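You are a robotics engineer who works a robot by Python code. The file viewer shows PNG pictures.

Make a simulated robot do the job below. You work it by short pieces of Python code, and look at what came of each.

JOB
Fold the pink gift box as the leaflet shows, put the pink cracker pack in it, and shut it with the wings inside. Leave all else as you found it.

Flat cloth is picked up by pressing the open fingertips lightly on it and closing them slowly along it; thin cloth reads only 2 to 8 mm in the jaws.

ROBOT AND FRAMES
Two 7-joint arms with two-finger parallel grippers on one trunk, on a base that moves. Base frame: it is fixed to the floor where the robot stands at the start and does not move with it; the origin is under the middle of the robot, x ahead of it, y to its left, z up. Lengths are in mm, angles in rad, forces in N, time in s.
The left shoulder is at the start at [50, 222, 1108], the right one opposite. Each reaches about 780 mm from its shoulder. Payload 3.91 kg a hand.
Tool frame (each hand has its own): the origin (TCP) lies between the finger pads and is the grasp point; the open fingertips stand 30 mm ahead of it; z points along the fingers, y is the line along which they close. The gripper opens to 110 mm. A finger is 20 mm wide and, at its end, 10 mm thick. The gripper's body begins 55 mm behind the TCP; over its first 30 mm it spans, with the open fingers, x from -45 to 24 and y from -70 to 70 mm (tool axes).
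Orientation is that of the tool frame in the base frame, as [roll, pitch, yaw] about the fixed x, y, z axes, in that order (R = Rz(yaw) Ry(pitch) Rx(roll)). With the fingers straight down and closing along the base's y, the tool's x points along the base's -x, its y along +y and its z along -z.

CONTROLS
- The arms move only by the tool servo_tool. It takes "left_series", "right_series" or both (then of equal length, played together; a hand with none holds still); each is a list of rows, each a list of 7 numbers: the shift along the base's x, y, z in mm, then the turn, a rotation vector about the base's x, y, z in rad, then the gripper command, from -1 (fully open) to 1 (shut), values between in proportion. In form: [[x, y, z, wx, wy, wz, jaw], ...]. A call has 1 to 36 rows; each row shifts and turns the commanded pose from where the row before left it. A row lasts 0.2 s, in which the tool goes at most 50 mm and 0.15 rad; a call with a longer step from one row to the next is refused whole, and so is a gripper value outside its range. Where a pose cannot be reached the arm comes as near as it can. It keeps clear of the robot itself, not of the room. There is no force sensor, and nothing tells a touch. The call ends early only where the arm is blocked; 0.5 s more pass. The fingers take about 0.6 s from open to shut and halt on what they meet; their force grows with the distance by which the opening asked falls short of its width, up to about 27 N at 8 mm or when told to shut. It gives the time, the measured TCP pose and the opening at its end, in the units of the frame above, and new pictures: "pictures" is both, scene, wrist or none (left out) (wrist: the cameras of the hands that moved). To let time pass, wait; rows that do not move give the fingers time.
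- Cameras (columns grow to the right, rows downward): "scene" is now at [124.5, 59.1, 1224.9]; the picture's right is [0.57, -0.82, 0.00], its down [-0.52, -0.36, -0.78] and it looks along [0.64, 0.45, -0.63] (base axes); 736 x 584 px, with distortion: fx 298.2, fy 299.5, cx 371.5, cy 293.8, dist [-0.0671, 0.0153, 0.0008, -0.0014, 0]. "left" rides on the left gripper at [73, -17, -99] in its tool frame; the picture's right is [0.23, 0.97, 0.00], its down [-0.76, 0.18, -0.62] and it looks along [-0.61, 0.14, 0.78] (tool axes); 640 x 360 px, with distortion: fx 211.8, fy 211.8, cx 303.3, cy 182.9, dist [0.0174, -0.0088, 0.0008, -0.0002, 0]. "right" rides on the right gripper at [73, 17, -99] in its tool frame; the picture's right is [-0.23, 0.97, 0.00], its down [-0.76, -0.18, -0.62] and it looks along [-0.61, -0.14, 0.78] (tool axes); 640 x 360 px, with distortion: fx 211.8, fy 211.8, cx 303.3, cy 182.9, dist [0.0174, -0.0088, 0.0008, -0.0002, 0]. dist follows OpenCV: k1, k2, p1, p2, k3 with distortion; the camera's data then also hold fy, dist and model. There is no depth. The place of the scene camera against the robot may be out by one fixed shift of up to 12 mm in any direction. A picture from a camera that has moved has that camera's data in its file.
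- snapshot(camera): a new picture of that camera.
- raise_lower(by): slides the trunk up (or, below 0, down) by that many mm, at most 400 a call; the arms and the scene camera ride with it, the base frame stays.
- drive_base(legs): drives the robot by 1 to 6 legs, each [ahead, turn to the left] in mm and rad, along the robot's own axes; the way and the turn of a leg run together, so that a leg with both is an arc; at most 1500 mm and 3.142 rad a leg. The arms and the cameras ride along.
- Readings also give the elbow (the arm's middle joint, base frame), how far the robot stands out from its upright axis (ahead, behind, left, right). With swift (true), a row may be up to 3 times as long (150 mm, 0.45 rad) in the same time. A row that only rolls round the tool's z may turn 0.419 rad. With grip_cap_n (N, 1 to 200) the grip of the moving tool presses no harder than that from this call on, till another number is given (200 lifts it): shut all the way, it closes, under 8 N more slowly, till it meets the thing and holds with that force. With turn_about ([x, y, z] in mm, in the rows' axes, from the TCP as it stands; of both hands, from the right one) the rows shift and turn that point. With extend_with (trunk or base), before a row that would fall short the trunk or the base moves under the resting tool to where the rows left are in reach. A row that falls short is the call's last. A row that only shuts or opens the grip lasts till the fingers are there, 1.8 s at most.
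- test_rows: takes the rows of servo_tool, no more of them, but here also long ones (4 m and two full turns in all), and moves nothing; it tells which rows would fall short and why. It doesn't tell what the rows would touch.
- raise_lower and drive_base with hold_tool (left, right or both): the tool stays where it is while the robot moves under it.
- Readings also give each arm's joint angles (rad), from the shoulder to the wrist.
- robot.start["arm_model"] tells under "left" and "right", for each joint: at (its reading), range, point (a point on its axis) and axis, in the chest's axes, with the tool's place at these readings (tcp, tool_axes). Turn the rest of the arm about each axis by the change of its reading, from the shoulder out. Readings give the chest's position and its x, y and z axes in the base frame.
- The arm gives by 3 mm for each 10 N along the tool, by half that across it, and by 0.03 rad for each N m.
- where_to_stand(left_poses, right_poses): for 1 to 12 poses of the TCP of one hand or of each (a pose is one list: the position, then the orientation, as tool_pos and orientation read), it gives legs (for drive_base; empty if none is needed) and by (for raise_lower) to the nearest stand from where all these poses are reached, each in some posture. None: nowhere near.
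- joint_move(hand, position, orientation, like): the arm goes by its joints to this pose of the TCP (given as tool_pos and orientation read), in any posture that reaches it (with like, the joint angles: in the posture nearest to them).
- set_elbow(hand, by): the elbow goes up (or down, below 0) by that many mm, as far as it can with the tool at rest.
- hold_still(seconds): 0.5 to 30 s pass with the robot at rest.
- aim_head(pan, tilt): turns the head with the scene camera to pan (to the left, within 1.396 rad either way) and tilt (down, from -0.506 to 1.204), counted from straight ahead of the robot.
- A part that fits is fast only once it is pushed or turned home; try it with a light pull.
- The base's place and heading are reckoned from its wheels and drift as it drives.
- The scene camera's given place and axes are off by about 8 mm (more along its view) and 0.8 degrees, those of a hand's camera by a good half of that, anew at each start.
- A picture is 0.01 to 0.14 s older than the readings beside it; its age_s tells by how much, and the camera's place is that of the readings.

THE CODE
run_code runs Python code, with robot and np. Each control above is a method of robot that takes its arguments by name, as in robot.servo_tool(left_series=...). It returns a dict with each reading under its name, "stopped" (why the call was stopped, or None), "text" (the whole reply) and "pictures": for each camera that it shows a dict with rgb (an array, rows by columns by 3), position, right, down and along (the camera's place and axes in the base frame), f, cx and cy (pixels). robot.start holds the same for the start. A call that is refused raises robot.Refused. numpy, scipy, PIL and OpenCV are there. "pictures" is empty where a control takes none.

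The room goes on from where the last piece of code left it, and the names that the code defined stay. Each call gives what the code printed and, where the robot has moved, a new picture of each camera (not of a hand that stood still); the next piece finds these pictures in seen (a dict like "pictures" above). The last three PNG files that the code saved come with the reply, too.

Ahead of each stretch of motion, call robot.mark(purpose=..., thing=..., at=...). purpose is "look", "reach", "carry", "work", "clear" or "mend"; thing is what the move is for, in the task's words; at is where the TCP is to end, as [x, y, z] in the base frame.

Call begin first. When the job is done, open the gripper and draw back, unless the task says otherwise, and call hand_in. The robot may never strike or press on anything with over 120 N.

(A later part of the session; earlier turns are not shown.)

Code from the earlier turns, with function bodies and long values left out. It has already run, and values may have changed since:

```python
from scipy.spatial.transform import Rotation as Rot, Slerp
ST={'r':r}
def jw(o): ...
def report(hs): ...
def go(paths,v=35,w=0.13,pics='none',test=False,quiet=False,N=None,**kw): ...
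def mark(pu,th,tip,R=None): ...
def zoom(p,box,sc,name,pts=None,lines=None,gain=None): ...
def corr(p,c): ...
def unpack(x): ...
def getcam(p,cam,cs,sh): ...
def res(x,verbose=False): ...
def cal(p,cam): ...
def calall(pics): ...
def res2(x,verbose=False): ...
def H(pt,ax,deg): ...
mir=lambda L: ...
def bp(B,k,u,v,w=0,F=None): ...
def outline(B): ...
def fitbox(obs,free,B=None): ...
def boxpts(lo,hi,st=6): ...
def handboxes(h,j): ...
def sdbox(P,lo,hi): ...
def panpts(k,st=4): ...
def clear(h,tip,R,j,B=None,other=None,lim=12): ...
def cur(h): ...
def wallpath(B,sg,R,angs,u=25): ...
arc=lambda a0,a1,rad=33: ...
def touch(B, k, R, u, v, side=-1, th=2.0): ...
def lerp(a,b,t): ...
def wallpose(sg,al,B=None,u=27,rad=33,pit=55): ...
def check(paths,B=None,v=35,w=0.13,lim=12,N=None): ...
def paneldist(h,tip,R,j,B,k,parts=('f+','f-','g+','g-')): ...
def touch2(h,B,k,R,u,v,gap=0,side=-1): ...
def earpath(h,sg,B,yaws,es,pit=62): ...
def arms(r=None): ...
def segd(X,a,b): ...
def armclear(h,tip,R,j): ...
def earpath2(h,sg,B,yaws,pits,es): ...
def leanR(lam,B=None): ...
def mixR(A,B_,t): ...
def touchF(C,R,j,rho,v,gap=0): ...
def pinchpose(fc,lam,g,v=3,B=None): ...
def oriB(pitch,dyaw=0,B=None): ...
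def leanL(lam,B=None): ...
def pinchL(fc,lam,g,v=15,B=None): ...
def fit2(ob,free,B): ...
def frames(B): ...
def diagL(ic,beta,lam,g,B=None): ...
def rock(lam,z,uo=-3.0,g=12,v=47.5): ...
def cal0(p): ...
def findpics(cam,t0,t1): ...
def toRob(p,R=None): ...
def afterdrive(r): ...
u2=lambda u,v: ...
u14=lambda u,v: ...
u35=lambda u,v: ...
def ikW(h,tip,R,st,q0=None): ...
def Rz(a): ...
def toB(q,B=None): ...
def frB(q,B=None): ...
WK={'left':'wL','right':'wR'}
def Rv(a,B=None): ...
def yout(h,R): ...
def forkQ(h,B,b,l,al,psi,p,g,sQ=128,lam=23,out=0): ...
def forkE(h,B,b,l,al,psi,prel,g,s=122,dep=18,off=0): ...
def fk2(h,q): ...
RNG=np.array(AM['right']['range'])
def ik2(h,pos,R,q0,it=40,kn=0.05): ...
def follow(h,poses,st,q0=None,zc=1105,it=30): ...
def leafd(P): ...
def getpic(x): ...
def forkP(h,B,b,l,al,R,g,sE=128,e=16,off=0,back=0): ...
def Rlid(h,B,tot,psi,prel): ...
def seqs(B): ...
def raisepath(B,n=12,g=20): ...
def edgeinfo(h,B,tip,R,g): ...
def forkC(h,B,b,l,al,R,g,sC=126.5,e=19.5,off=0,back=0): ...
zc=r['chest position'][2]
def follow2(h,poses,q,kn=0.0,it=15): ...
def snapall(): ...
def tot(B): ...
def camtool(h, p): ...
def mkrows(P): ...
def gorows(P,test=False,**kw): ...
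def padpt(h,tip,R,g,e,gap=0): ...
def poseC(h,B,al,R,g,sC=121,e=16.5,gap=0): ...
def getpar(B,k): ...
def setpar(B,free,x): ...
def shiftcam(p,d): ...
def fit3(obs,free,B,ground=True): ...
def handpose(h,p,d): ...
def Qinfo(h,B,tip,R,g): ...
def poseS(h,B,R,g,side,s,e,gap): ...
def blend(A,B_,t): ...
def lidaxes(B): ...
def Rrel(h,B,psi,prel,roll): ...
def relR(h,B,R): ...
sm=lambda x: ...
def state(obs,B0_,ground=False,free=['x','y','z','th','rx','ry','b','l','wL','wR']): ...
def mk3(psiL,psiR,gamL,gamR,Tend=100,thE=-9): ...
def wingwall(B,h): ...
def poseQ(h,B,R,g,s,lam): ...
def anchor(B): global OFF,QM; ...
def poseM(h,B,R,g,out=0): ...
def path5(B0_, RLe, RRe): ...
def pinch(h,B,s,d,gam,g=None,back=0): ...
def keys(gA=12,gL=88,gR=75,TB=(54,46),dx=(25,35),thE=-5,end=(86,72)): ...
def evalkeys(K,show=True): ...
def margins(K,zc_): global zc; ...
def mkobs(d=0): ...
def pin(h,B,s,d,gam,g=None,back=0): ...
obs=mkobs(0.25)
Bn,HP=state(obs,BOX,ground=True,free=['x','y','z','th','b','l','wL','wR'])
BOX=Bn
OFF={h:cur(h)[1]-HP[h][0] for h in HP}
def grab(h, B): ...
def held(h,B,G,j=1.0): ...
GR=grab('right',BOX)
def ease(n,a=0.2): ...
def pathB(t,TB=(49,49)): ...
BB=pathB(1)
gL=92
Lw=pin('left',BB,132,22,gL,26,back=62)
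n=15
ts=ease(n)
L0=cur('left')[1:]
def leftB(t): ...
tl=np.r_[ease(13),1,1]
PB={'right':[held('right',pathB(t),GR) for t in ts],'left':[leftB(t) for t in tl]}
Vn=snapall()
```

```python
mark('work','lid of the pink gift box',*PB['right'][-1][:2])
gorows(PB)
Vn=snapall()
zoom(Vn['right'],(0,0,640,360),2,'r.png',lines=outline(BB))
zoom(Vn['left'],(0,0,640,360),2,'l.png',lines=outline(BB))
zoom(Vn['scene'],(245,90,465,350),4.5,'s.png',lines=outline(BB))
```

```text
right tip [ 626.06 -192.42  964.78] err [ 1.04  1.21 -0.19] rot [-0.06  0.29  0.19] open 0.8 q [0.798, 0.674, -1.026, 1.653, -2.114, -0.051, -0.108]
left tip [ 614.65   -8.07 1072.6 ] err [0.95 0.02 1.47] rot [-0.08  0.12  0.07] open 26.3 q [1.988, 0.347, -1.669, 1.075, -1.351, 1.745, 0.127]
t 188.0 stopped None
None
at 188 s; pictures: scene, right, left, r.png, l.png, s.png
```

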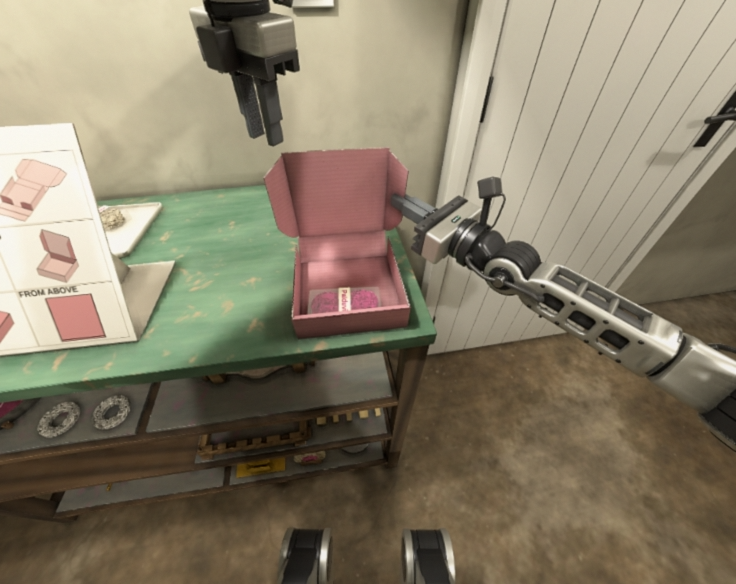

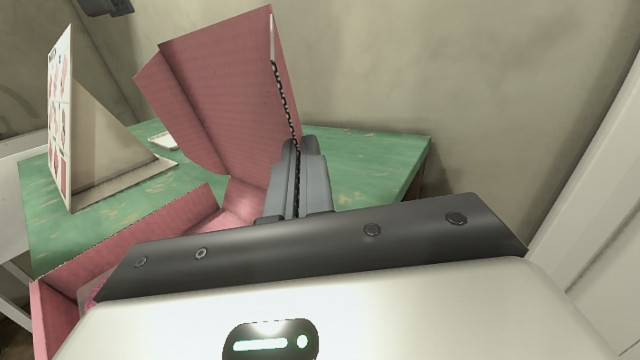

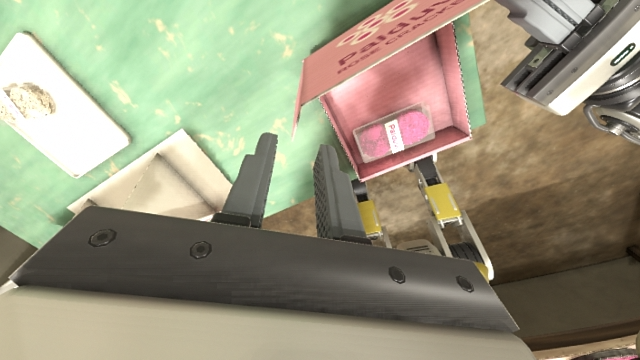

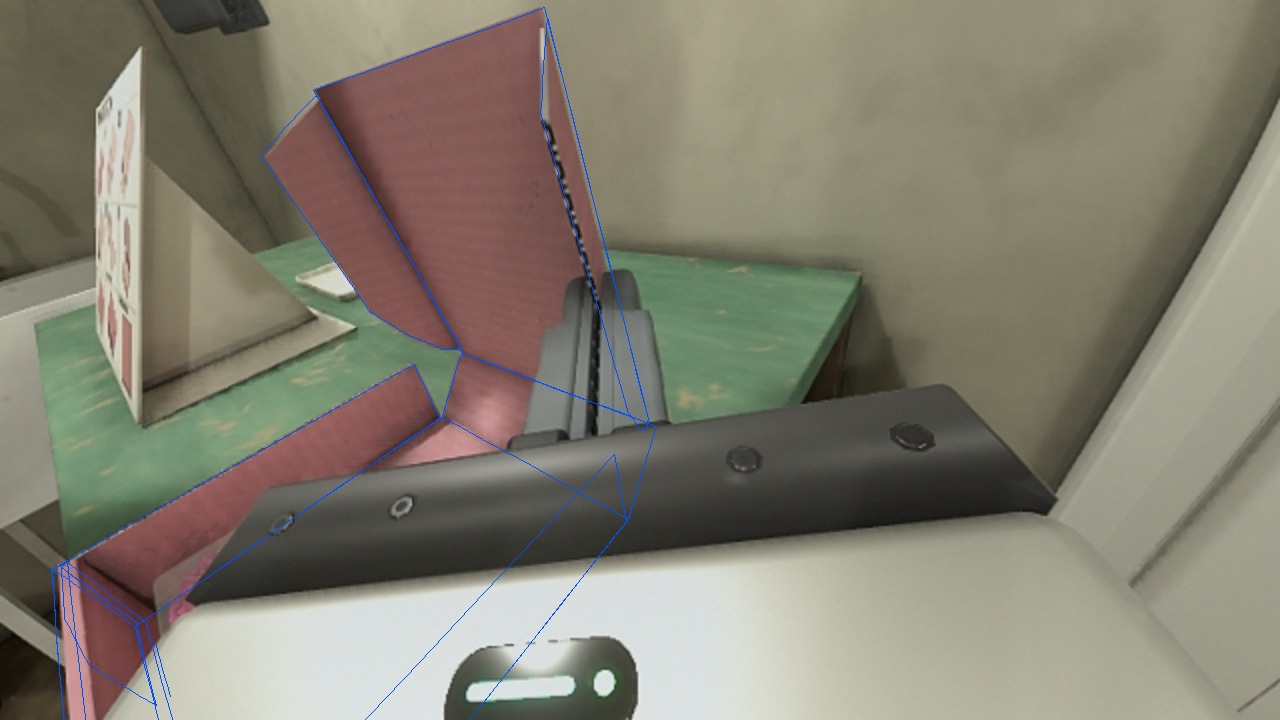

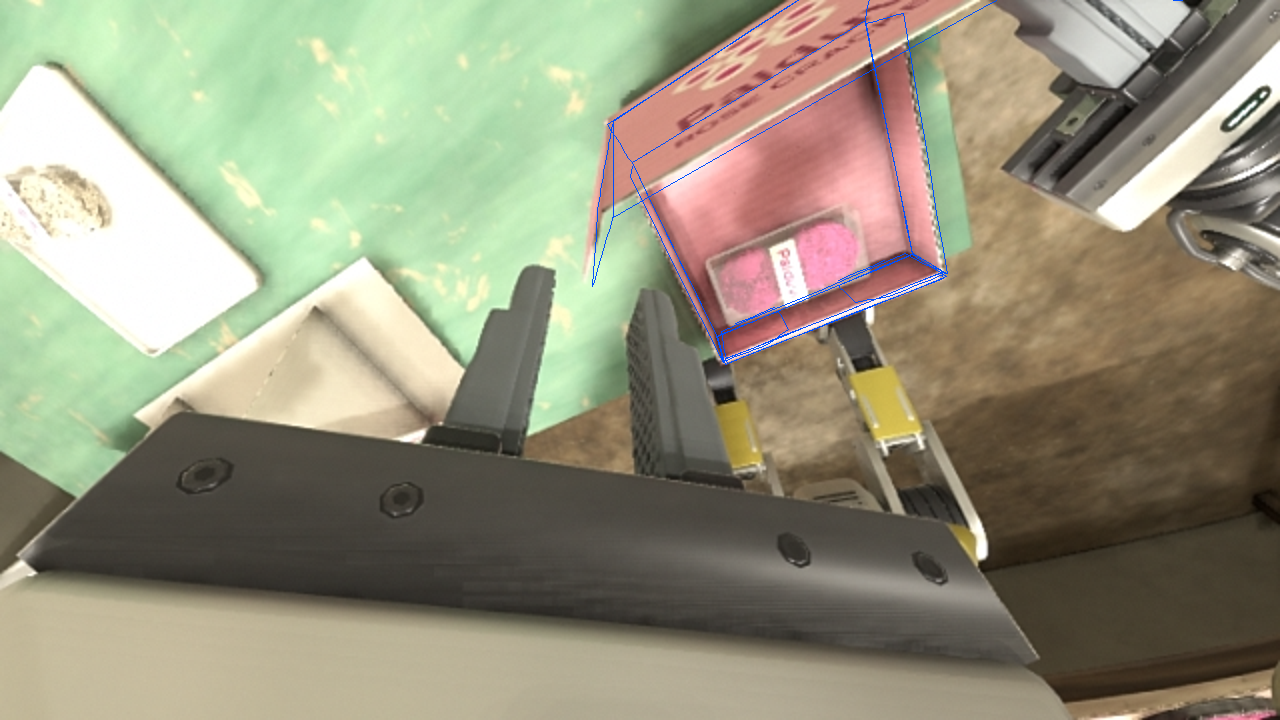

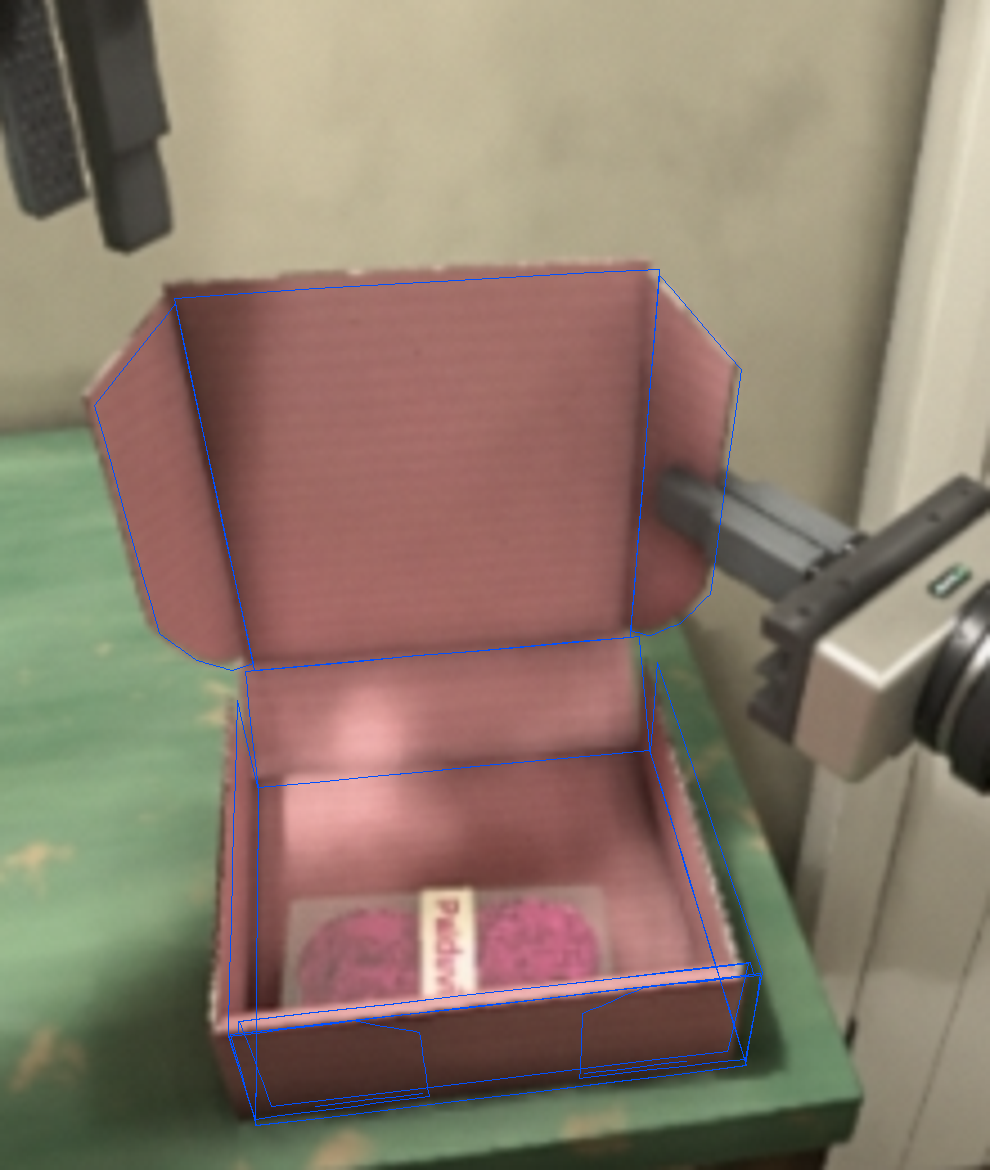

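```python
zoom(Vn['right'],(10,0,310,300),4,'r.png')
zoom(Vn['left'],(270,0,510,200),5,'l.png')
zoom(Vn['scene'],(255,135,425,345),6,'s.png')
```

```text
at 188 s; pictures: r.png, l.png, s.png
```

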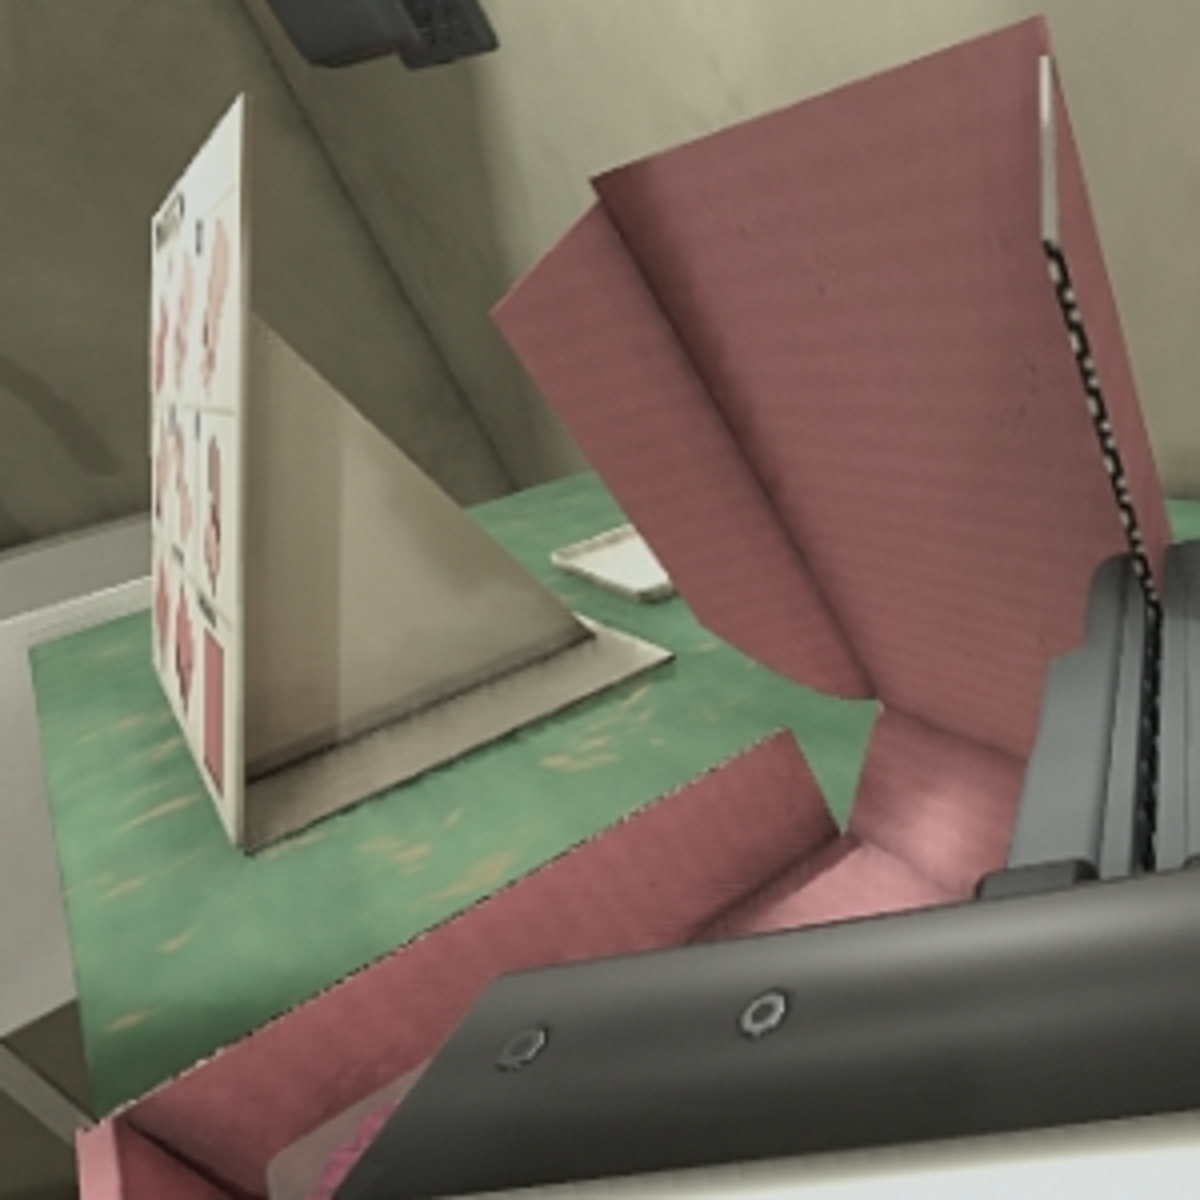

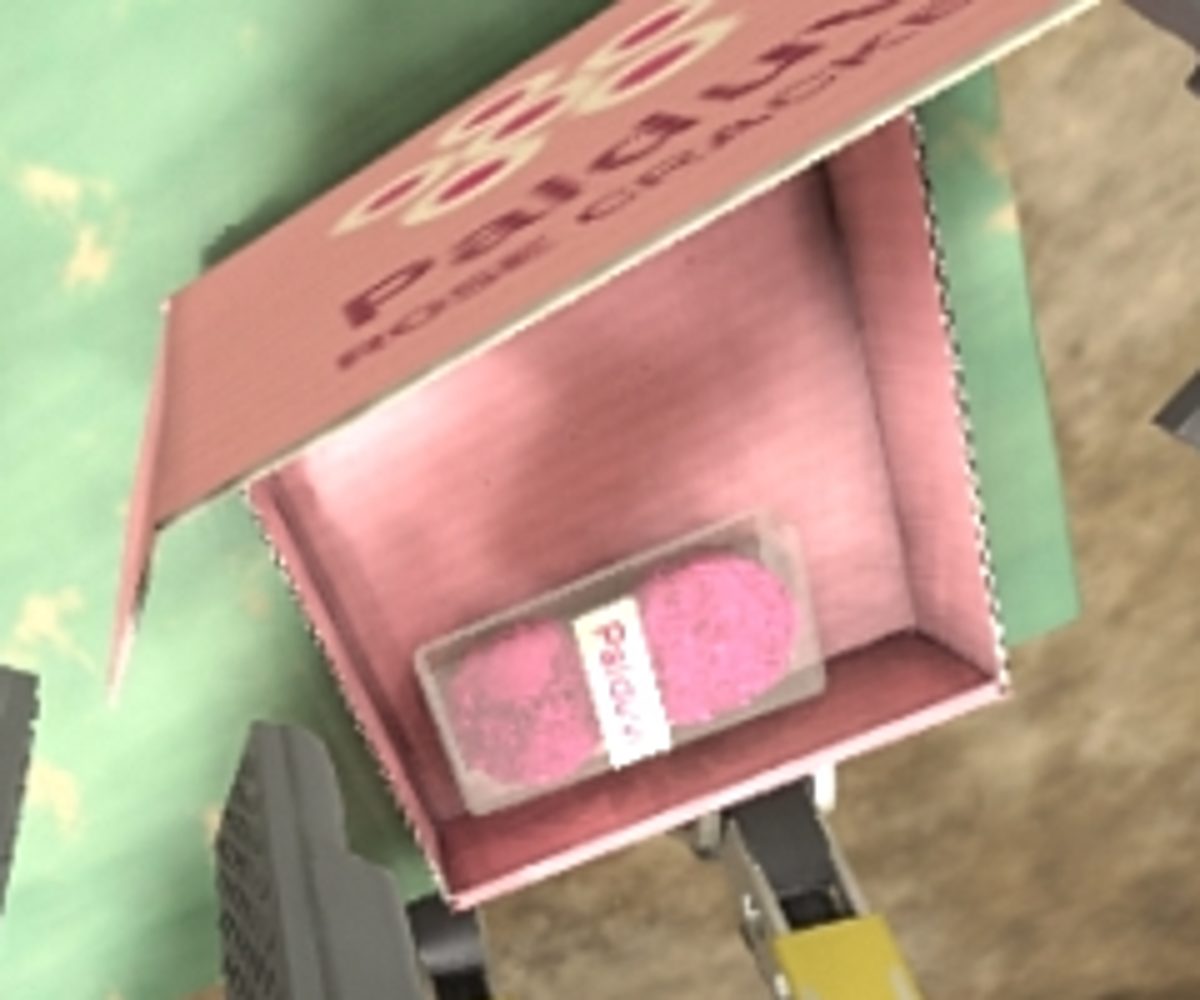

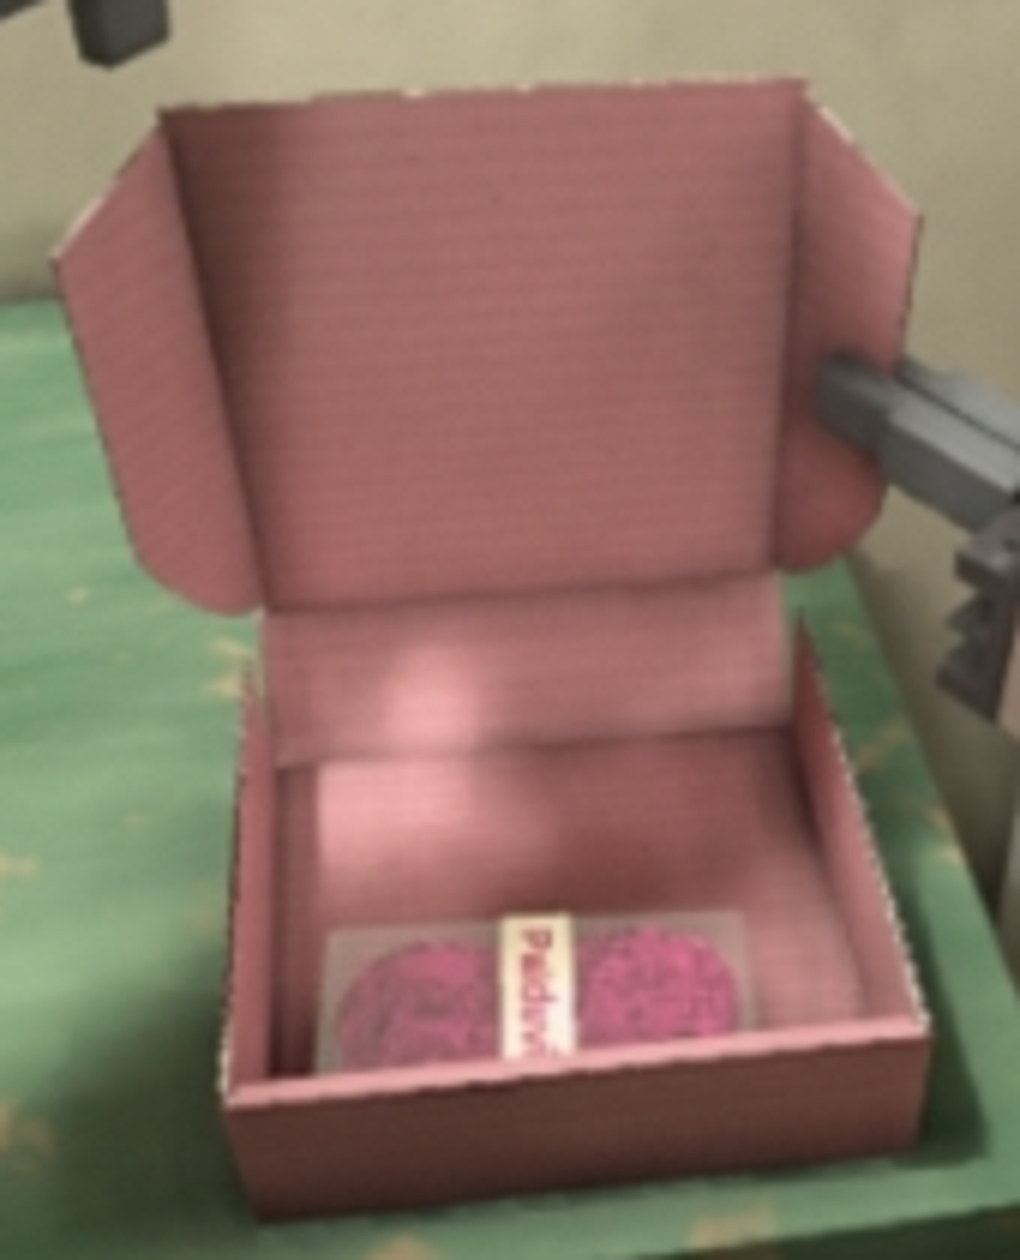

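```python
d=0.25
obs=[('right',Vn['right'],(10-d,0-d),4,{'wL':(490,315),'lBL':(591,179),'lBR':(1042,14),'wR':(1049,240),'wL2':(701,622),'bTL':(883,708),'sLB':(789,729),'bBL':(843,837),'fTL':(76,1133)}),
 ('left',Vn['left'],(270-d,0-d),5,{'wL':(111,703),'lBL':(158,535),'bTL':(163,303),'fTL':(455,911),'fTR':(1006,694)}),
 ('scene',Vn['scene'],(255-d,135-d),6,{'wL':(53,260),'lBL':(160,108),'lBR':(807,78),'wR':(922,213),'wL2':(133,560),'bTL':(260,615),'bTR':(778,572),'sRB':(801,607),'fTL':(223,1107),'fTR':(931,1033),'cL':(256,1223),'cR':(914,1147)})]
Bn,HP=state(obs,BB,ground=True,free=['x','y','z','th','b','l','wL','wR'])
Bn2,HP2=state(obs,BB,ground=True)
```

```text
right lBR [0.3 2.2]
right wR [-0.4 -2.1]
{'x': '448.2±1.0', 'y': '-98.8±1.0', 'z': '842.4±0.5', 'th': '-1.0±0.2', 'b': '49.6±0.8', 'l': '48.1±0.9', 'wL': '46.1±1.0', 'wR': '53.9±0.8'} rms 0.81
{'left': [-1.6, -0.6, -0.8], 'right': [0.4, 1.6, 1.4], 'scene': [0.5, -0.4, -0.5]}
left [-0.8 -0.3  0.8] {-10: [-113.0, -309.6, 11.4], 0: [-403.3, -599.7, 12.4], 10: [-693.5, -889.8, 13.4]} {'s': 195.7, 'lam': 10.3, 'w': -11.9} [-131.6   88.   174.3]
right [1.2 2.9 0.7] {-10: [79.1, 25.0, -1.3], 0: [89.1, 25.2, -1.2], 10: [99.1, 25.3, -1.1]} {'s': 98.7, 'lam': 15.4, 'w': 0.6} [37.2  1.   0.5]
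{'cL': [450.0, -14.0, 842.0], 'cR': [447.0, -184.0, 842.0], 'bBL': [621.0, -17.0, 842.0], 'bBR': [618.0, -186.0, 842.0]} lid 97.7
right lBR [0.1 2.1]
right wR [-0.3 -2. ]
{'x': '449.2±1.1', 'y': '-98.6±1.0', 'z': '842.3±0.5', 'th': '-1.0±0.2', 'rx': '0.1±0.2', 'ry': '-0.7±0.3', 'b': '48.0±1.0', 'l': '49.3±1.0', 'wL': '46.3±1.0', 'wR': '53.9±0.8'} rms 0.74
{'left': [-1.3, -0.5, -0.5], 'right': [0.9, 1.4, 2.2], 'scene': [0.2, -0.4, -0.2]}
left [-0.3 -0.2  1. ] {-10: [-82.0, -277.6, 10.3], 0: [-347.2, -542.6, 10.0], 10: [-612.4, -807.6, 9.7]} {'s': 194.6, 'lam': 10.4, 'w': -12.1} [-138.8   87.8 -178.4]
right [1.8 2.7 1.9] {-10: [79.2, 24.4, -1.4], 0: [89.2, 24.6, -1.3], 10: [99.2, 24.8, -1.2]} {'s': 98.7, 'lam': 15.9, 'w': 0.7} [37.2  1.2  0.6]
{'cL': [451.0, -14.0, 842.0], 'cR': [448.0, -184.0, 842.0], 'bBL': [622.0, -17.0, 844.0], 'bBR': [619.0, -186.0, 844.0]} lid 98.1
at 188 s; pictures: none, as the robot has not moved
```

```python
BOX=Bn; OFF={h:cur(h)[1]-HP[h][0] for h in HP}; print(OFF)
print(robot.start['arm_model']['right'] if 0 else [np.round(j['range'],2).tolist() for j in robot.start['arm_model']['right']['joints']] if 'joints' in robot.start['arm_model']['right'] else robot.start['arm_model']['right'].keys())
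def keys(gL=95,gR=88,dx=(60,25),thE=-3,end=(82,73),sL=132,sR=130):
    B0_=BOX; K=[]
    def Bx(b,l,k=0,**kw): return dict(B0_,b=b,l=l,o=B0_['o']+np.r_[dx,0]*k,th=B0_['th']+(thE-B0_['th'])*k,**kw)
    Lg=pinch('left',BOX,sL,22,gL); R0=cur('right')[1:]
    K.append(('L',BOX,Lg,R0))
    K.append(('Rmid',BOX,Lg,pinch('right',BOX,110,23,gR/2,22))); K.append(('R',BOX,Lg,pinch('right',BOX,sR,21,gR)))
    TB=(BOX['b'],BOX['l'])
    for n,B in (('a70',Bx(*TB,wL=70,wR=75)),('a94',Bx(*TB,0.2,wL=93,wR=93)),('120',Bx(62,58,0.8,wL=93,wR=93)),('140',Bx(74,66,1,wL=93,wR=93)),('end',Bx(*end,1,wL=92,wR=92))):
        K.append((n,B,pinch('left',B,sL,22,gL),pinch('right',B,sR,21,gR)))
    Be=dict(K[-1][1],wL=90,wR=88); Lg=pinch('left',Be,sL,22,gL)
    Rw=pinch('right',Be,sR,21,gR,14,back=45); K.append(('Rout',Be,Lg,Rw))
    Rt=oriB(40,40,Be); K.append(('Rup',Be,Lg,(bp(Be,'l',405,-70,-22),mixR(Rw[1],Rt,0.6),1.0))); Ro=(bp(Be,'l',360,-45,-10),Rt,1.0); K.append(('Rtop',Be,Lg,Ro))
    K.append(('Lout',Be,pinch('left',Be,sL,22,gL,14,back=45),Ro))
    return K
K=keys(); evalkeys(K)
for z_ in (zc,zc-30,zc-60,zc-90):
    print(round(z_),margins(K,z_)[0])
```

```text
{'left': array([ 0.76,  0.33, -0.76]), 'right': array([-1.22, -2.91, -0.75])}
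dict_keys(['at', 'range', 'point', 'axis', 'slides', 'tcp', 'tool_axes'])
L     [ 1.89  0.34 -1.71  1.09 -1.39  1.68  0.11] 0 210 [ 0.78  0.67 -1.01  1.66 -2.12 -0.05 -0.12] 0 
Rmid  [ 1.89  0.34 -1.71  1.09 -1.39  1.68  0.11] 0 210 [ 1.06  0.5  -0.8   1.72 -2.18  1.19  0.1 ] 0 
R     [ 1.89  0.34 -1.71  1.09 -1.39  1.68  0.11] 0 210 [ 1.57  0.07 -1.03  0.91 -2.01  1.84 -0.04] 0 
a70   [ 1.89  0.34 -1.72  1.09 -1.35  1.67  0.53] 0 210 [ 1.55  0.05 -1.    0.93 -2.05  1.86  0.35] 0 24.5
a94   [ 1.88  0.32 -1.73  1.01 -1.32  1.65  0.88] 0 209 [ 1.57 -0.02 -0.99  0.82 -2.1   1.84  0.62] 0 15.1
120   [ 1.96  0.57 -1.82  1.65 -1.66  1.34  1.26] 0 217 [ 1.37  0.21 -1.06  1.51 -2.31  1.71  0.98] 0 15.1
140   [ 1.95  0.66 -1.98  2.07 -2.2   1.27  1.73] 0 229 [ 1.21  0.34 -1.22  1.91 -2.71  1.59  1.24] 0 15.1
end   [ 1.84  0.62 -2.12  2.24 -2.69  1.45  2.05] 0 219 [ 1.36  0.42 -1.69  2.05 -2.86  1.5   1.67] 56 17.0
Rout  [ 1.84  0.61 -2.13  2.24 -2.69  1.45  2.02] 0 219 [ 1.53  0.42 -1.82  2.21 -2.86  1.61  1.77] 19 24.4
Rup   [ 1.84  0.61 -2.13  2.24 -2.69  1.45  2.02] 0 219 [ 1.76  0.64 -1.75  2.18 -2.46  1.02  1.32] 0 
Rtop  [ 1.84  0.61 -2.13  2.24 -2.69  1.45  2.02] 0 219 [ 1.8   0.57 -1.87  1.88 -2.05  0.63  0.82] 0 
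Lout  [ 1.89  0.62 -2.09  2.39 -2.62  1.57  2.05] 0 236 [ 1.8   0.57 -1.87  1.88 -2.05  0.63  0.82] 0 
every row is in reach
1104  | l e0 j4 1.01..2.39 j5 -2.69 j6 1.68 j7 2.05 elbz 1160 | r e65 j4 0.82..2.21 j5 -2.86 j6 1.86 j7 1.72 elbz 940
1074  | l e0 j4 0.95..2.40 j5 -2.60 j6 1.74 j7 2.01 elbz 1150 | r e43 j4 0.74..2.23 j5 -2.86 j6 1.89 j7 1.59 elbz 908
1044  | l e0 j4 0.86..2.40 j5 -2.50 j6 1.79 j7 1.96 elbz 1137 | r e21 j4 0.63..2.24 j5 -2.86 j6 1.91 j7 1.48 elbz 875
1014  | l e0 j4 0.75..2.39 j5 -2.40 j6 1.85 j7 1.90 elbz 1123 | r e0 j4 0.46..2.24 j5 -2.86 j6 1.92 j7 1.40 elbz 845
at 188 s; pictures: scene
```

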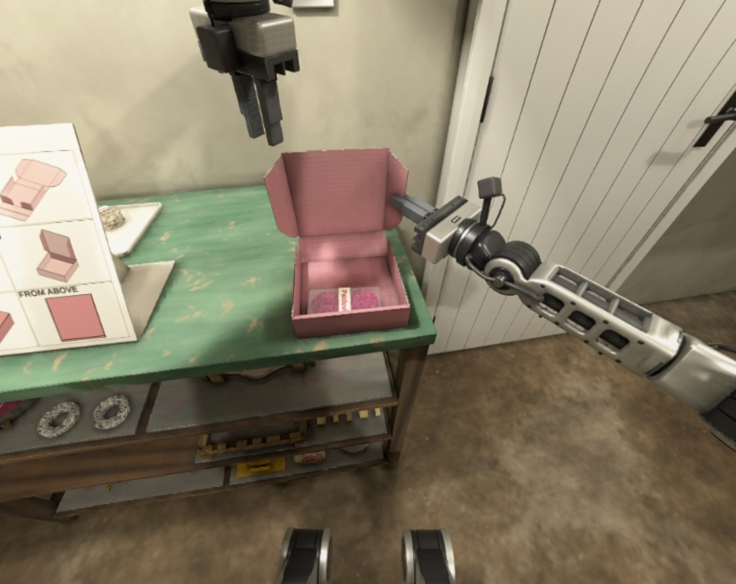

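```python
gL=95
P1={'left':[pin('left',BOX,132,22,gL,26,back=34),pin('left',BOX,132,22,gL,26,back=0)]}
print([np.round(p[0]) for p in P1['left']],cur('left')[1])
check(P1,BOX,v=16,lim=8)
go(P1,v=16,test=True)
mark('reach','pink gift box: left wing of the lid',*P1['left'][-1][:2])
go(P1,v=16)
Vn=snapall()
zoom(Vn['right'],(10,0,310,300),4,'r.png',lines=outline(BOX))
zoom(Vn['left'],(200,0,560,260),3.5,'l.png',lines=outline(BOX))
zoom(Vn['scene'],(245,90,465,350),4.5,'s.png',lines=outline(BOX))
```

```text
[array([ 619.,   -8., 1041.]), array([ 622.,   -6., 1008.])] [ 613.76   -8.05 1071.14]
6 every row is in reach
left tip [ 621.33   -4.83 1008.24] err [-0.62  0.86  0.62] rot [ 0.18 -0.03 -0.12] open 26.3 q [1.883, 0.34, -1.71, 1.084, -1.393, 1.682, 0.11]
t 189.6 stopped None
None
at 190 s; pictures: scene, left, r.png, l.png, s.png
```

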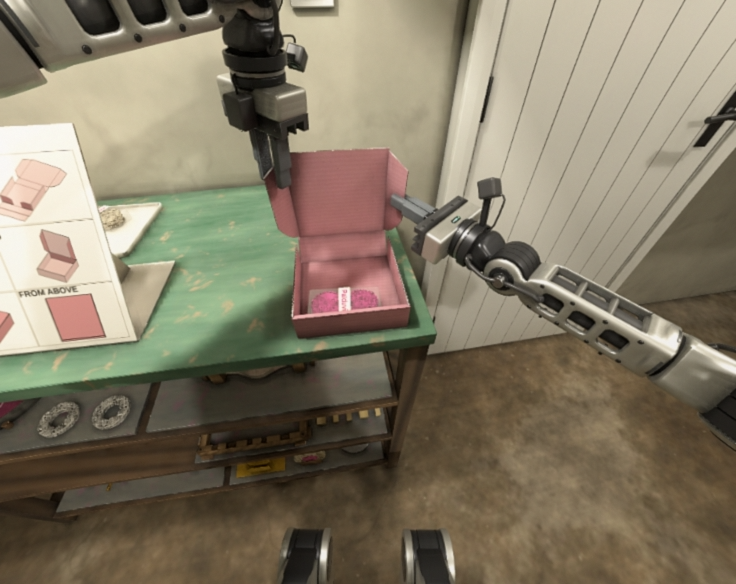

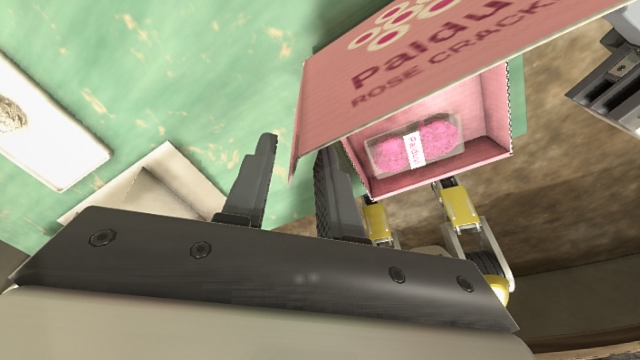

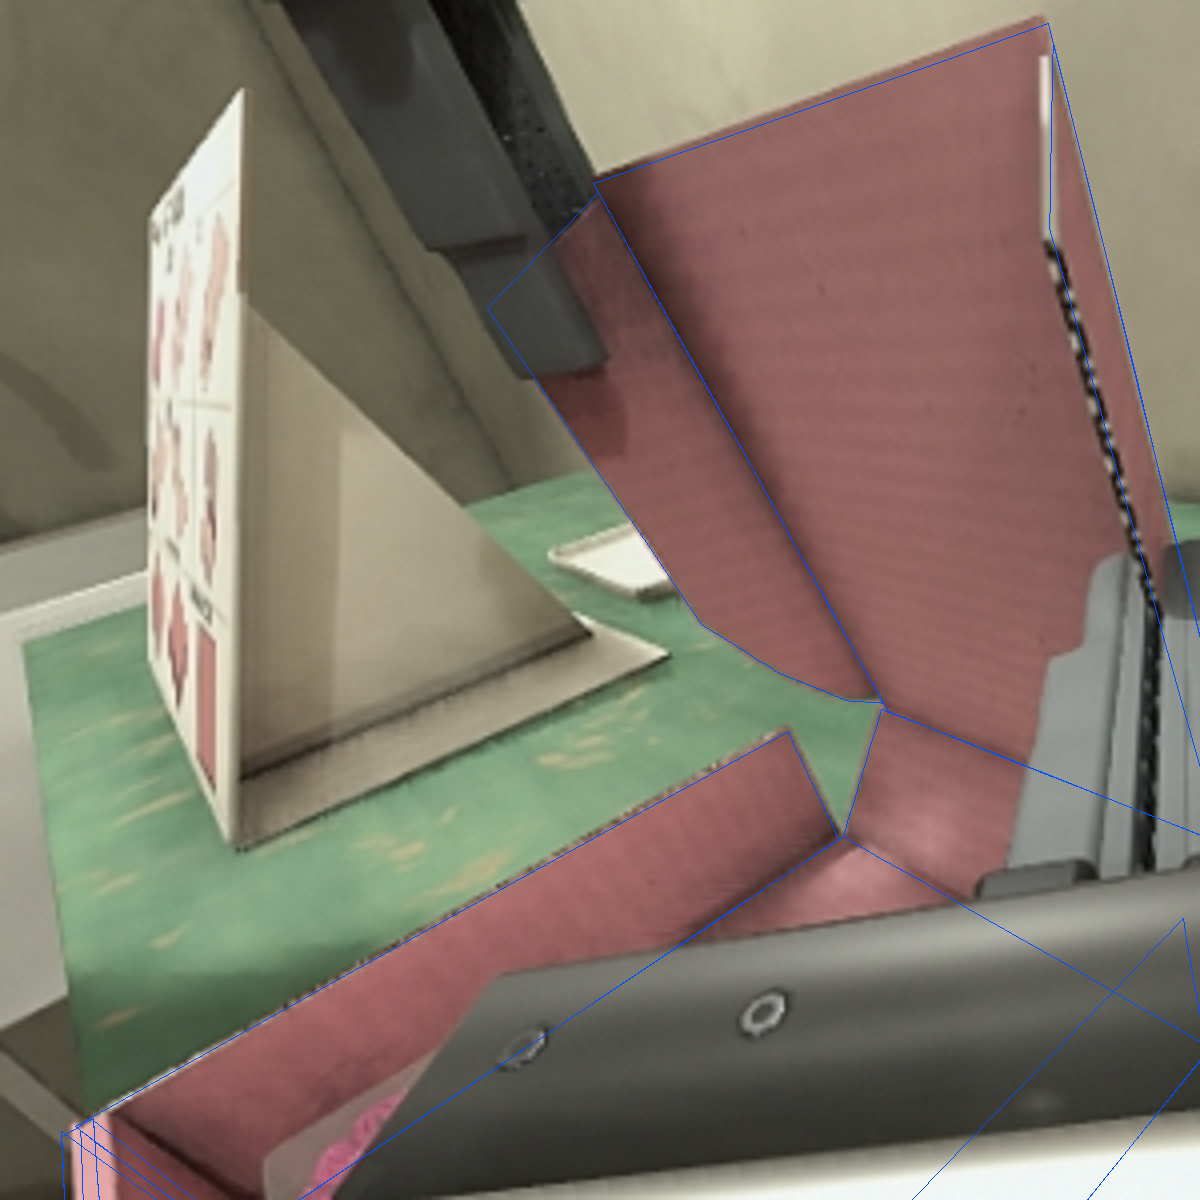

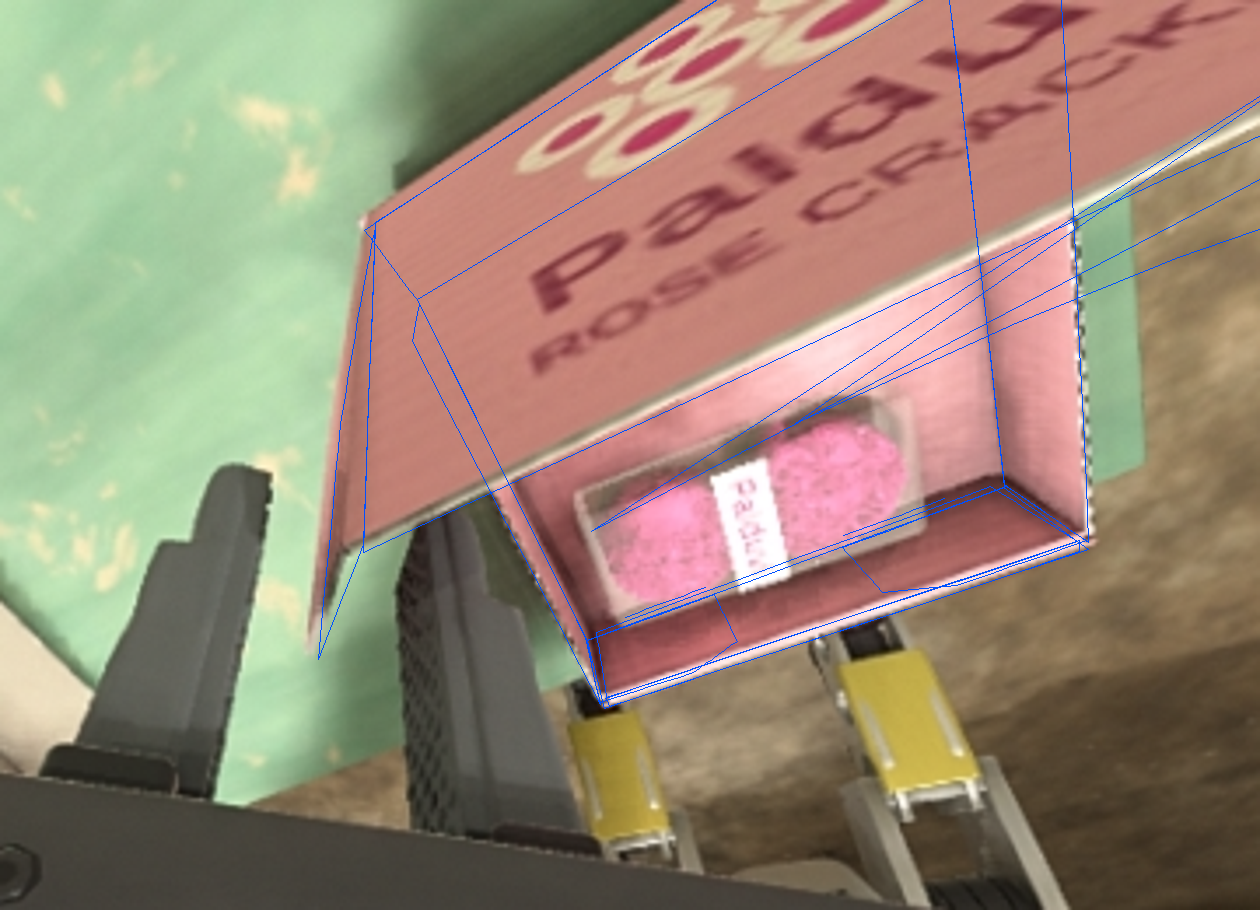

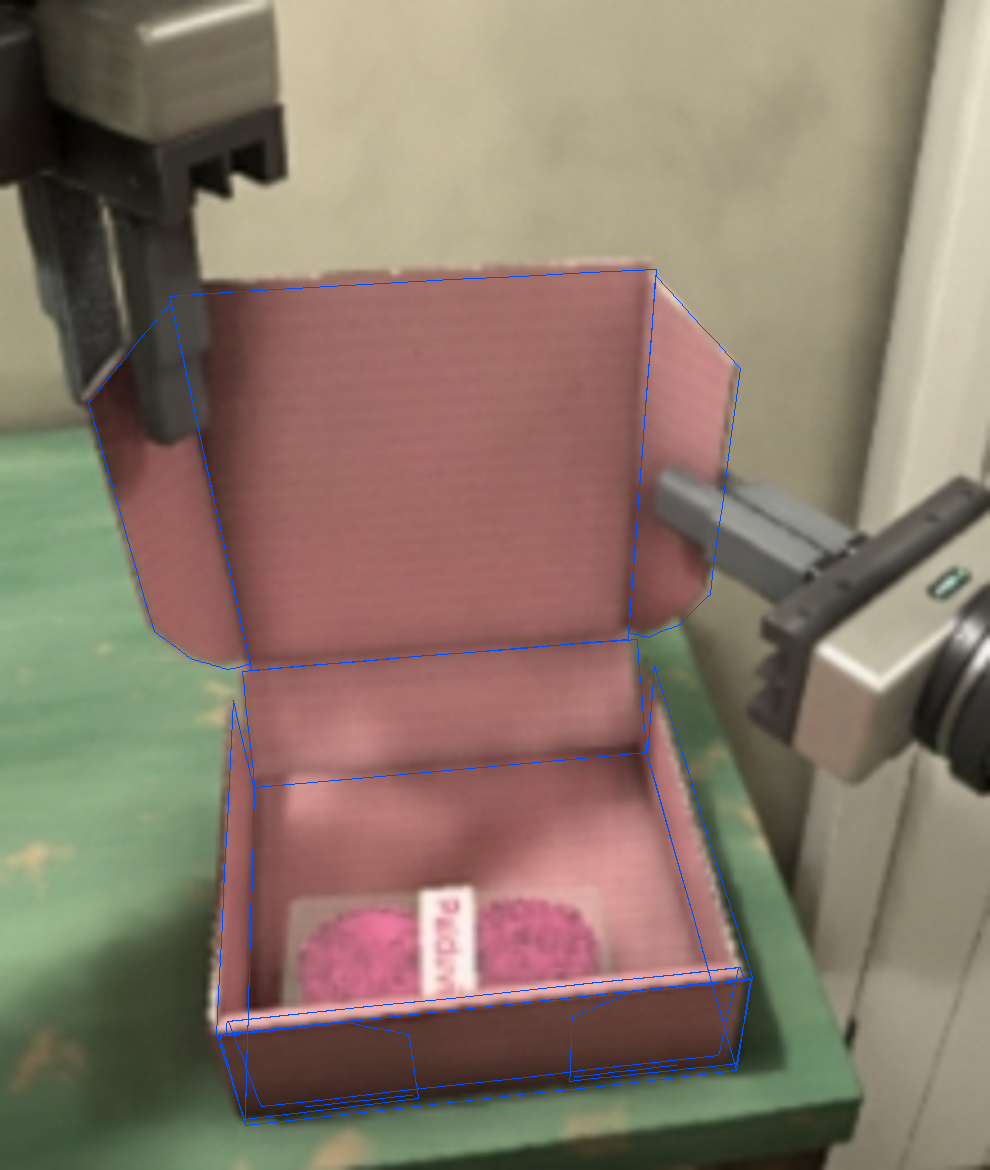

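```python
obs=[('right',Vn['right'],(10-d,0-d),4,{'lBR':(1042,14),'wR':(1049,240),'wL2':(701,622),'bTL':(883,708),'sLB':(787,727),'bBL':(842,836),'fTL':(71,1124)}),
 ('left',Vn['left'],(200-d,0-d),3.5,{'wL':(310,650),'lBL':(346,555),'bTL':(361,223),'fTL':(604,707),'fTR':(1093,546)}),
 ('scene',Vn['scene'],(255-d,135-d),6,{'wL':(53,260),'lBR':(807,78),'wR':(922,213),'wL2':(133,560),'bTL':(260,615),'bTR':(778,572),'sRB':(801,607),'fTL':(223,1107),'fTR':(931,1033),'cL':(256,1223),'cR':(914,1147)})]
Bn,HP=state(obs,BOX,ground=True,free=['x','y','z','th','b','l','wL','wR'])
def inwing(h,B,t,R):
    F=np.linalg.inv(frames(B)[WK[h]]); q=F@np.r_[t,1]; y=F[:3,:3]@R[:,1]
    return dict(s=round(q[0]-222,1),d=round(abs(q[1])-80.5,1),w=round(q[2],1),tilt=np.round(np.degrees(np.arcsin(y[:2])),1).tolist())
for h in HP: print(h,inwing(h,Bn,*HP[h]))
```

```text
right lBR [0.3 2.3]
right wR [-0.3 -2.1]
left wL [-0.3  1.8]
{'x': '448.8±1.0', 'y': '-97.7±1.0', 'z': '842.5±0.5', 'th': '-1.0±0.2', 'b': '49.9±0.8', 'l': '48.1±0.9', 'wL': '46.1±0.9', 'wR': '53.7±0.9'} rms 0.84
{'left': [-1.8, -0.4, -1.2], 'right': [0.2, 0.7, 0.5], 'scene': [0.7, -0.1, -0.4]}
left [-2.2  1.1 -0.4] {-10: [53.9, -78.3, 11.6], 0: [-52.4, -184.2, 11.8], 10: [-158.6, -290.0, 12.1]} {'s': 130.1, 'lam': 13.4, 'w': -12.2} [-134.3   84.6  178.4]
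right [ 1.   2.  -0.4] {-10: [77.9, 23.4, 0.0], 0: [87.9, 23.6, 0.0], 10: [97.9, 23.7, 0.1]} {'s': 97.5, 'lam': 17.0, 'w': -0.6} [37.4  0.9  0.2]
{'cL': [450.0, -13.0, 842.0], 'cR': [447.0, -183.0, 842.0], 'bBL': [622.0, -16.0, 842.0], 'bBR': [619.0, -185.0, 842.0]} lid 97.9
left {'s': np.float64(131.0), 'd': np.float64(23.4), 'w': np.float64(0.9), 'tilt': [-0.1, 0.3]}
right {'s': np.float64(87.5), 'd': np.float64(17.1), 'w': np.float64(-0.2), 'tilt': [-0.2, 1.1]}
at 190 s; pictures: none, as the robot has not moved
```

```python
BOX=Bn; OFF={h:cur(h)[1]-HP[h][0] for h in HP}; print(OFF)
gR=88
n=14; ts=ease(n,0.2)
def rs(t):
    return pin('right',BOX,87.5+(130-87.5)*t,17.1+(21-17.1)*min(1,2*t)+2*np.sin(np.pi*t),0.9+(gR-0.9)*t,24)
PC={'right':[(cur('right')[1],None,jw(24))]+[rs(t) for t in ts]}
Lc=(cur('left')[1],cur('left')[2],0.95)
for k in PC['right'][1:]:
    print(np.round(k[0]),clear('right',k[0]-OFF['right'],k[1],k[2],BOX,('left',*Lc),12))
gorows(PC,test=True)
K=keys(); 
q=np.array(ST['r']['right_joint angles'])
for kn in (0,0.02,0.05):
    ps_=[]; t0_,R0_=cur('right')[1:3]; idx=[]
    for k in K:
        t1,R1=k[3][:2]; m=int(max(1,np.linalg.norm(t1-t0_)/20,np.linalg.norm(Rot.from_matrix(R1@R0_.T).as_rotvec())/0.12))
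        ps_+=[(t0_+(t1-t0_)*(j+1)/m,mixR(R0_,R1,(j+1)/m)) for j in range(m)]; idx.append(len(ps_)-1); t0_,R0_=t1,R1
    f=follow2('right',ps_,q,kn,it=12)
    print(kn); 
    for k,j in zip(K,idx): print(' ',k[0],np.round(f[j][0],2),'%.0f'%f[j][1],np.round(f[j][2][3]))
print(RNG)
```

```text
{'left': array([ 2.23, -1.1 ,  0.35]), 'right': array([-0.96, -2.02,  0.38])}
[ 625. -194.  966.] {'f+:wR': 10.0, 'f-:wR': 12.0, 'g+:wR': 10.0}
[ 624. -194.  968.] {'f+:wR': 10.0, 'f-:wR': 12.0, 'g+:wR': 10.0}
[ 623. -195.  971.] {'f+:wR': 10.0, 'f-:wR': 12.0, 'g+:wR': 10.0, 'g-:wR': 12.0}
[ 621. -195.  974.] {'f+:wR': 10.0, 'f-:wR': 12.0, 'g+:wR': 10.0, 'g-:wR': 12.0}
[ 620. -196.  978.] {'f+:wR': 10.0, 'f-:wR': 12.0, 'g+:wR': 10.0}
[ 618. -196.  982.] {'f+:wR': 10.0, 'f-:wR': 12.0, 'g+:wR': 10.0, 'g-:wR': 12.0}
[ 617. -197.  985.] {'f+:wR': 10.0, 'g+:wR': 10.0}
[ 617. -197.  989.] {'f+:wR': 10.0, 'g+:wR': 10.0}
[ 616. -197.  993.] {'f+:wR': 10.0, 'f-:wR': 12.0, 'g+:wR': 10.0, 'g-:wR': 12.0}
[ 616. -196.  997.] {'f+:wR': 10.0, 'f-:wR': 12.0, 'g+:wR': 10.0, 'g-:wR': 12.0}
[ 616. -196. 1001.] {'f+:wR': 10.0, 'f-:wR': 12.0, 'g+:wR': 10.0, 'g-:wR': 12.0}
[ 616. -196. 1004.] {'f+:wR': 10.0, 'f-:wR': 12.0, 'g+:wR': 10.0, 'g-:wR': 12.0}
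[ 616. -196. 1006.] {'f+:wR': 10.0, 'f-:wR': 12.0, 'g+:wR': 10.0, 'g-:wR': 12.0}
[ 616. -196. 1007.] {'cam:hand': 39.6, 'f+:wR': 10.0, 'f-:wR': 12.0, 'g+:wR': 10.0, 'g-:wR': 12.0}
right max step 7.7 mm 0.136 rad
every row is in reach
0
  L [ 0.78  0.67 -1.01  1.66 -2.12 -0.05 -0.12] 0 [ 206. -480.  940.]
  Rmid [ 1.06  0.51 -0.81  1.72 -2.18  1.18  0.11] 0 [ 273. -450.  986.]
  R [ 1.57  0.07 -1.03  0.92 -2.01  1.84 -0.04] 0 [ 351. -334. 1113.]
  a70 [ 1.55  0.05 -1.01  0.94 -2.05  1.86  0.35] 0 [ 352. -329. 1109.]
  a94 [ 1.57 -0.02 -0.99  0.82 -2.09  1.84  0.63] 0 [ 354. -308. 1115.]
  120 [ 1.37  0.2  -1.06  1.5  -2.31  1.71  0.98] 0 [ 337. -371. 1055.]
  140 [ 1.21  0.34 -1.22  1.9  -2.71  1.59  1.24] 0 [ 311. -406. 1010.]
  end [ 1.44  0.41 -1.77  2.04 -2.86  1.49  1.75] 41 [ 315. -426. 1065.]
  Rout [ 1.62  0.39 -1.9   2.2  -2.86  1.59  1.85] 2 [ 320. -421. 1112.]
  Rup [ 1.85  0.62 -1.84  2.18 -2.46  0.98  1.39] 0 [ 273. -477. 1168.]
  Rtop [ 1.89  0.54 -1.97  1.88 -2.04  0.56  0.89] 0 [ 285. -458. 1180.]
  Lout [ 1.89  0.54 -1.97  1.88 -2.04  0.56  0.89] 0 [ 285. -458. 1180.]
0.02
  L [ 0.8   0.68 -1.03  1.66 -1.99 -0.06 -0.23] 0 [ 207. -482.  943.]
  Rmid [ 1.16  0.57 -0.96  1.72 -2.12  1.09  0.17] 0 [ 272. -467. 1012.]
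  R [ 1.8   0.14 -1.57  0.92 -1.49  1.59  0.01] 0 [ 340. -349. 1173.]
  a70 [ 1.84  0.13 -1.65  0.94 -1.42  1.55  0.4 ] 0 [ 338. -346. 1183.]
  a94 [ 1.84  0.05 -1.68  0.82 -1.41  1.55  0.68] 0 [ 342. -323. 1183.]
  120 [ 1.87  0.29 -1.74  1.5  -1.79  1.26  1.21] 0 [ 322. -391. 1187.]
  140 [ 1.77  0.37 -1.82  1.9  -2.39  1.29  1.69] 0 [ 319. -415. 1155.]
  end [ 1.61  0.36 -1.93  2.04 -2.86  1.45  1.91] 10 [ 324. -415. 1107.]
  Rout [ 1.62  0.39 -1.9   2.2  -2.86  1.59  1.85] 2 [ 320. -421. 1112.]
  Rup [ 1.63  0.65 -1.61  2.18 -2.46  1.09  1.22] 0 [ 275. -484. 1117.]
  Rtop [ 1.54  0.6  -1.55  1.88 -2.08  0.83  0.66] 0 [ 286. -472. 1098.]
  Lout [ 1.51  0.6  -1.51  1.88 -2.09  0.85  0.64] 0 [ 286. -472. 1089.]
0.05
  L [ 0.83  0.69 -1.07  1.66 -1.83 -0.08 -0.36] 0 [ 209. -485.  949.]
  Rmid [ 1.28  0.63 -1.14  1.72 -2.05  0.98  0.24] 0 [ 270. -480. 1042.]
  R [ 1.84  0.13 -1.66  0.92 -1.41  1.55  0.  ] 0 [ 337. -348. 1183.]
  a70 [ 1.86  0.13 -1.68  0.94 -1.39  1.54  0.4 ] 0 [ 337. -345. 1187.]
  a94 [ 1.85  0.05 -1.68  0.82 -1.41  1.55  0.68] 0 [ 342. -323. 1184.]
  120 [ 1.85  0.29 -1.71  1.5  -1.81  1.28  1.21] 0 [ 323. -392. 1181.]
  140 [ 1.69  0.38 -1.74  1.9  -2.43  1.34  1.64] 0 [ 320. -419. 1136.]
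  end [ 1.56  0.38 -1.89  2.04 -2.86  1.47  1.86] 19 [ 322. -419. 1095.]
  Rout [ 1.6   0.39 -1.88  2.2  -2.86  1.6   1.82] 6 [ 320. -423. 1105.]
  Rup [ 1.49  0.65 -1.47  2.18 -2.47  1.16  1.12] 0 [ 276. -483. 1086.]
  Rtop [ 1.42  0.59 -1.41  1.88 -2.11  0.92  0.59] 0 [ 285. -470. 1069.]
  Lout [ 1.4   0.59 -1.38  1.88 -2.12  0.93  0.58] 0 [ 285. -469. 1064.]
[[-1.15  2.97]
 [-0.4   2.57]
 [-2.57  2.57]
 [ 0.03  2.51]
 [-2.86  2.86]
 [-2.01  2.01]
 [-3.    3.  ]]
at 190 s; pictures: scene
```

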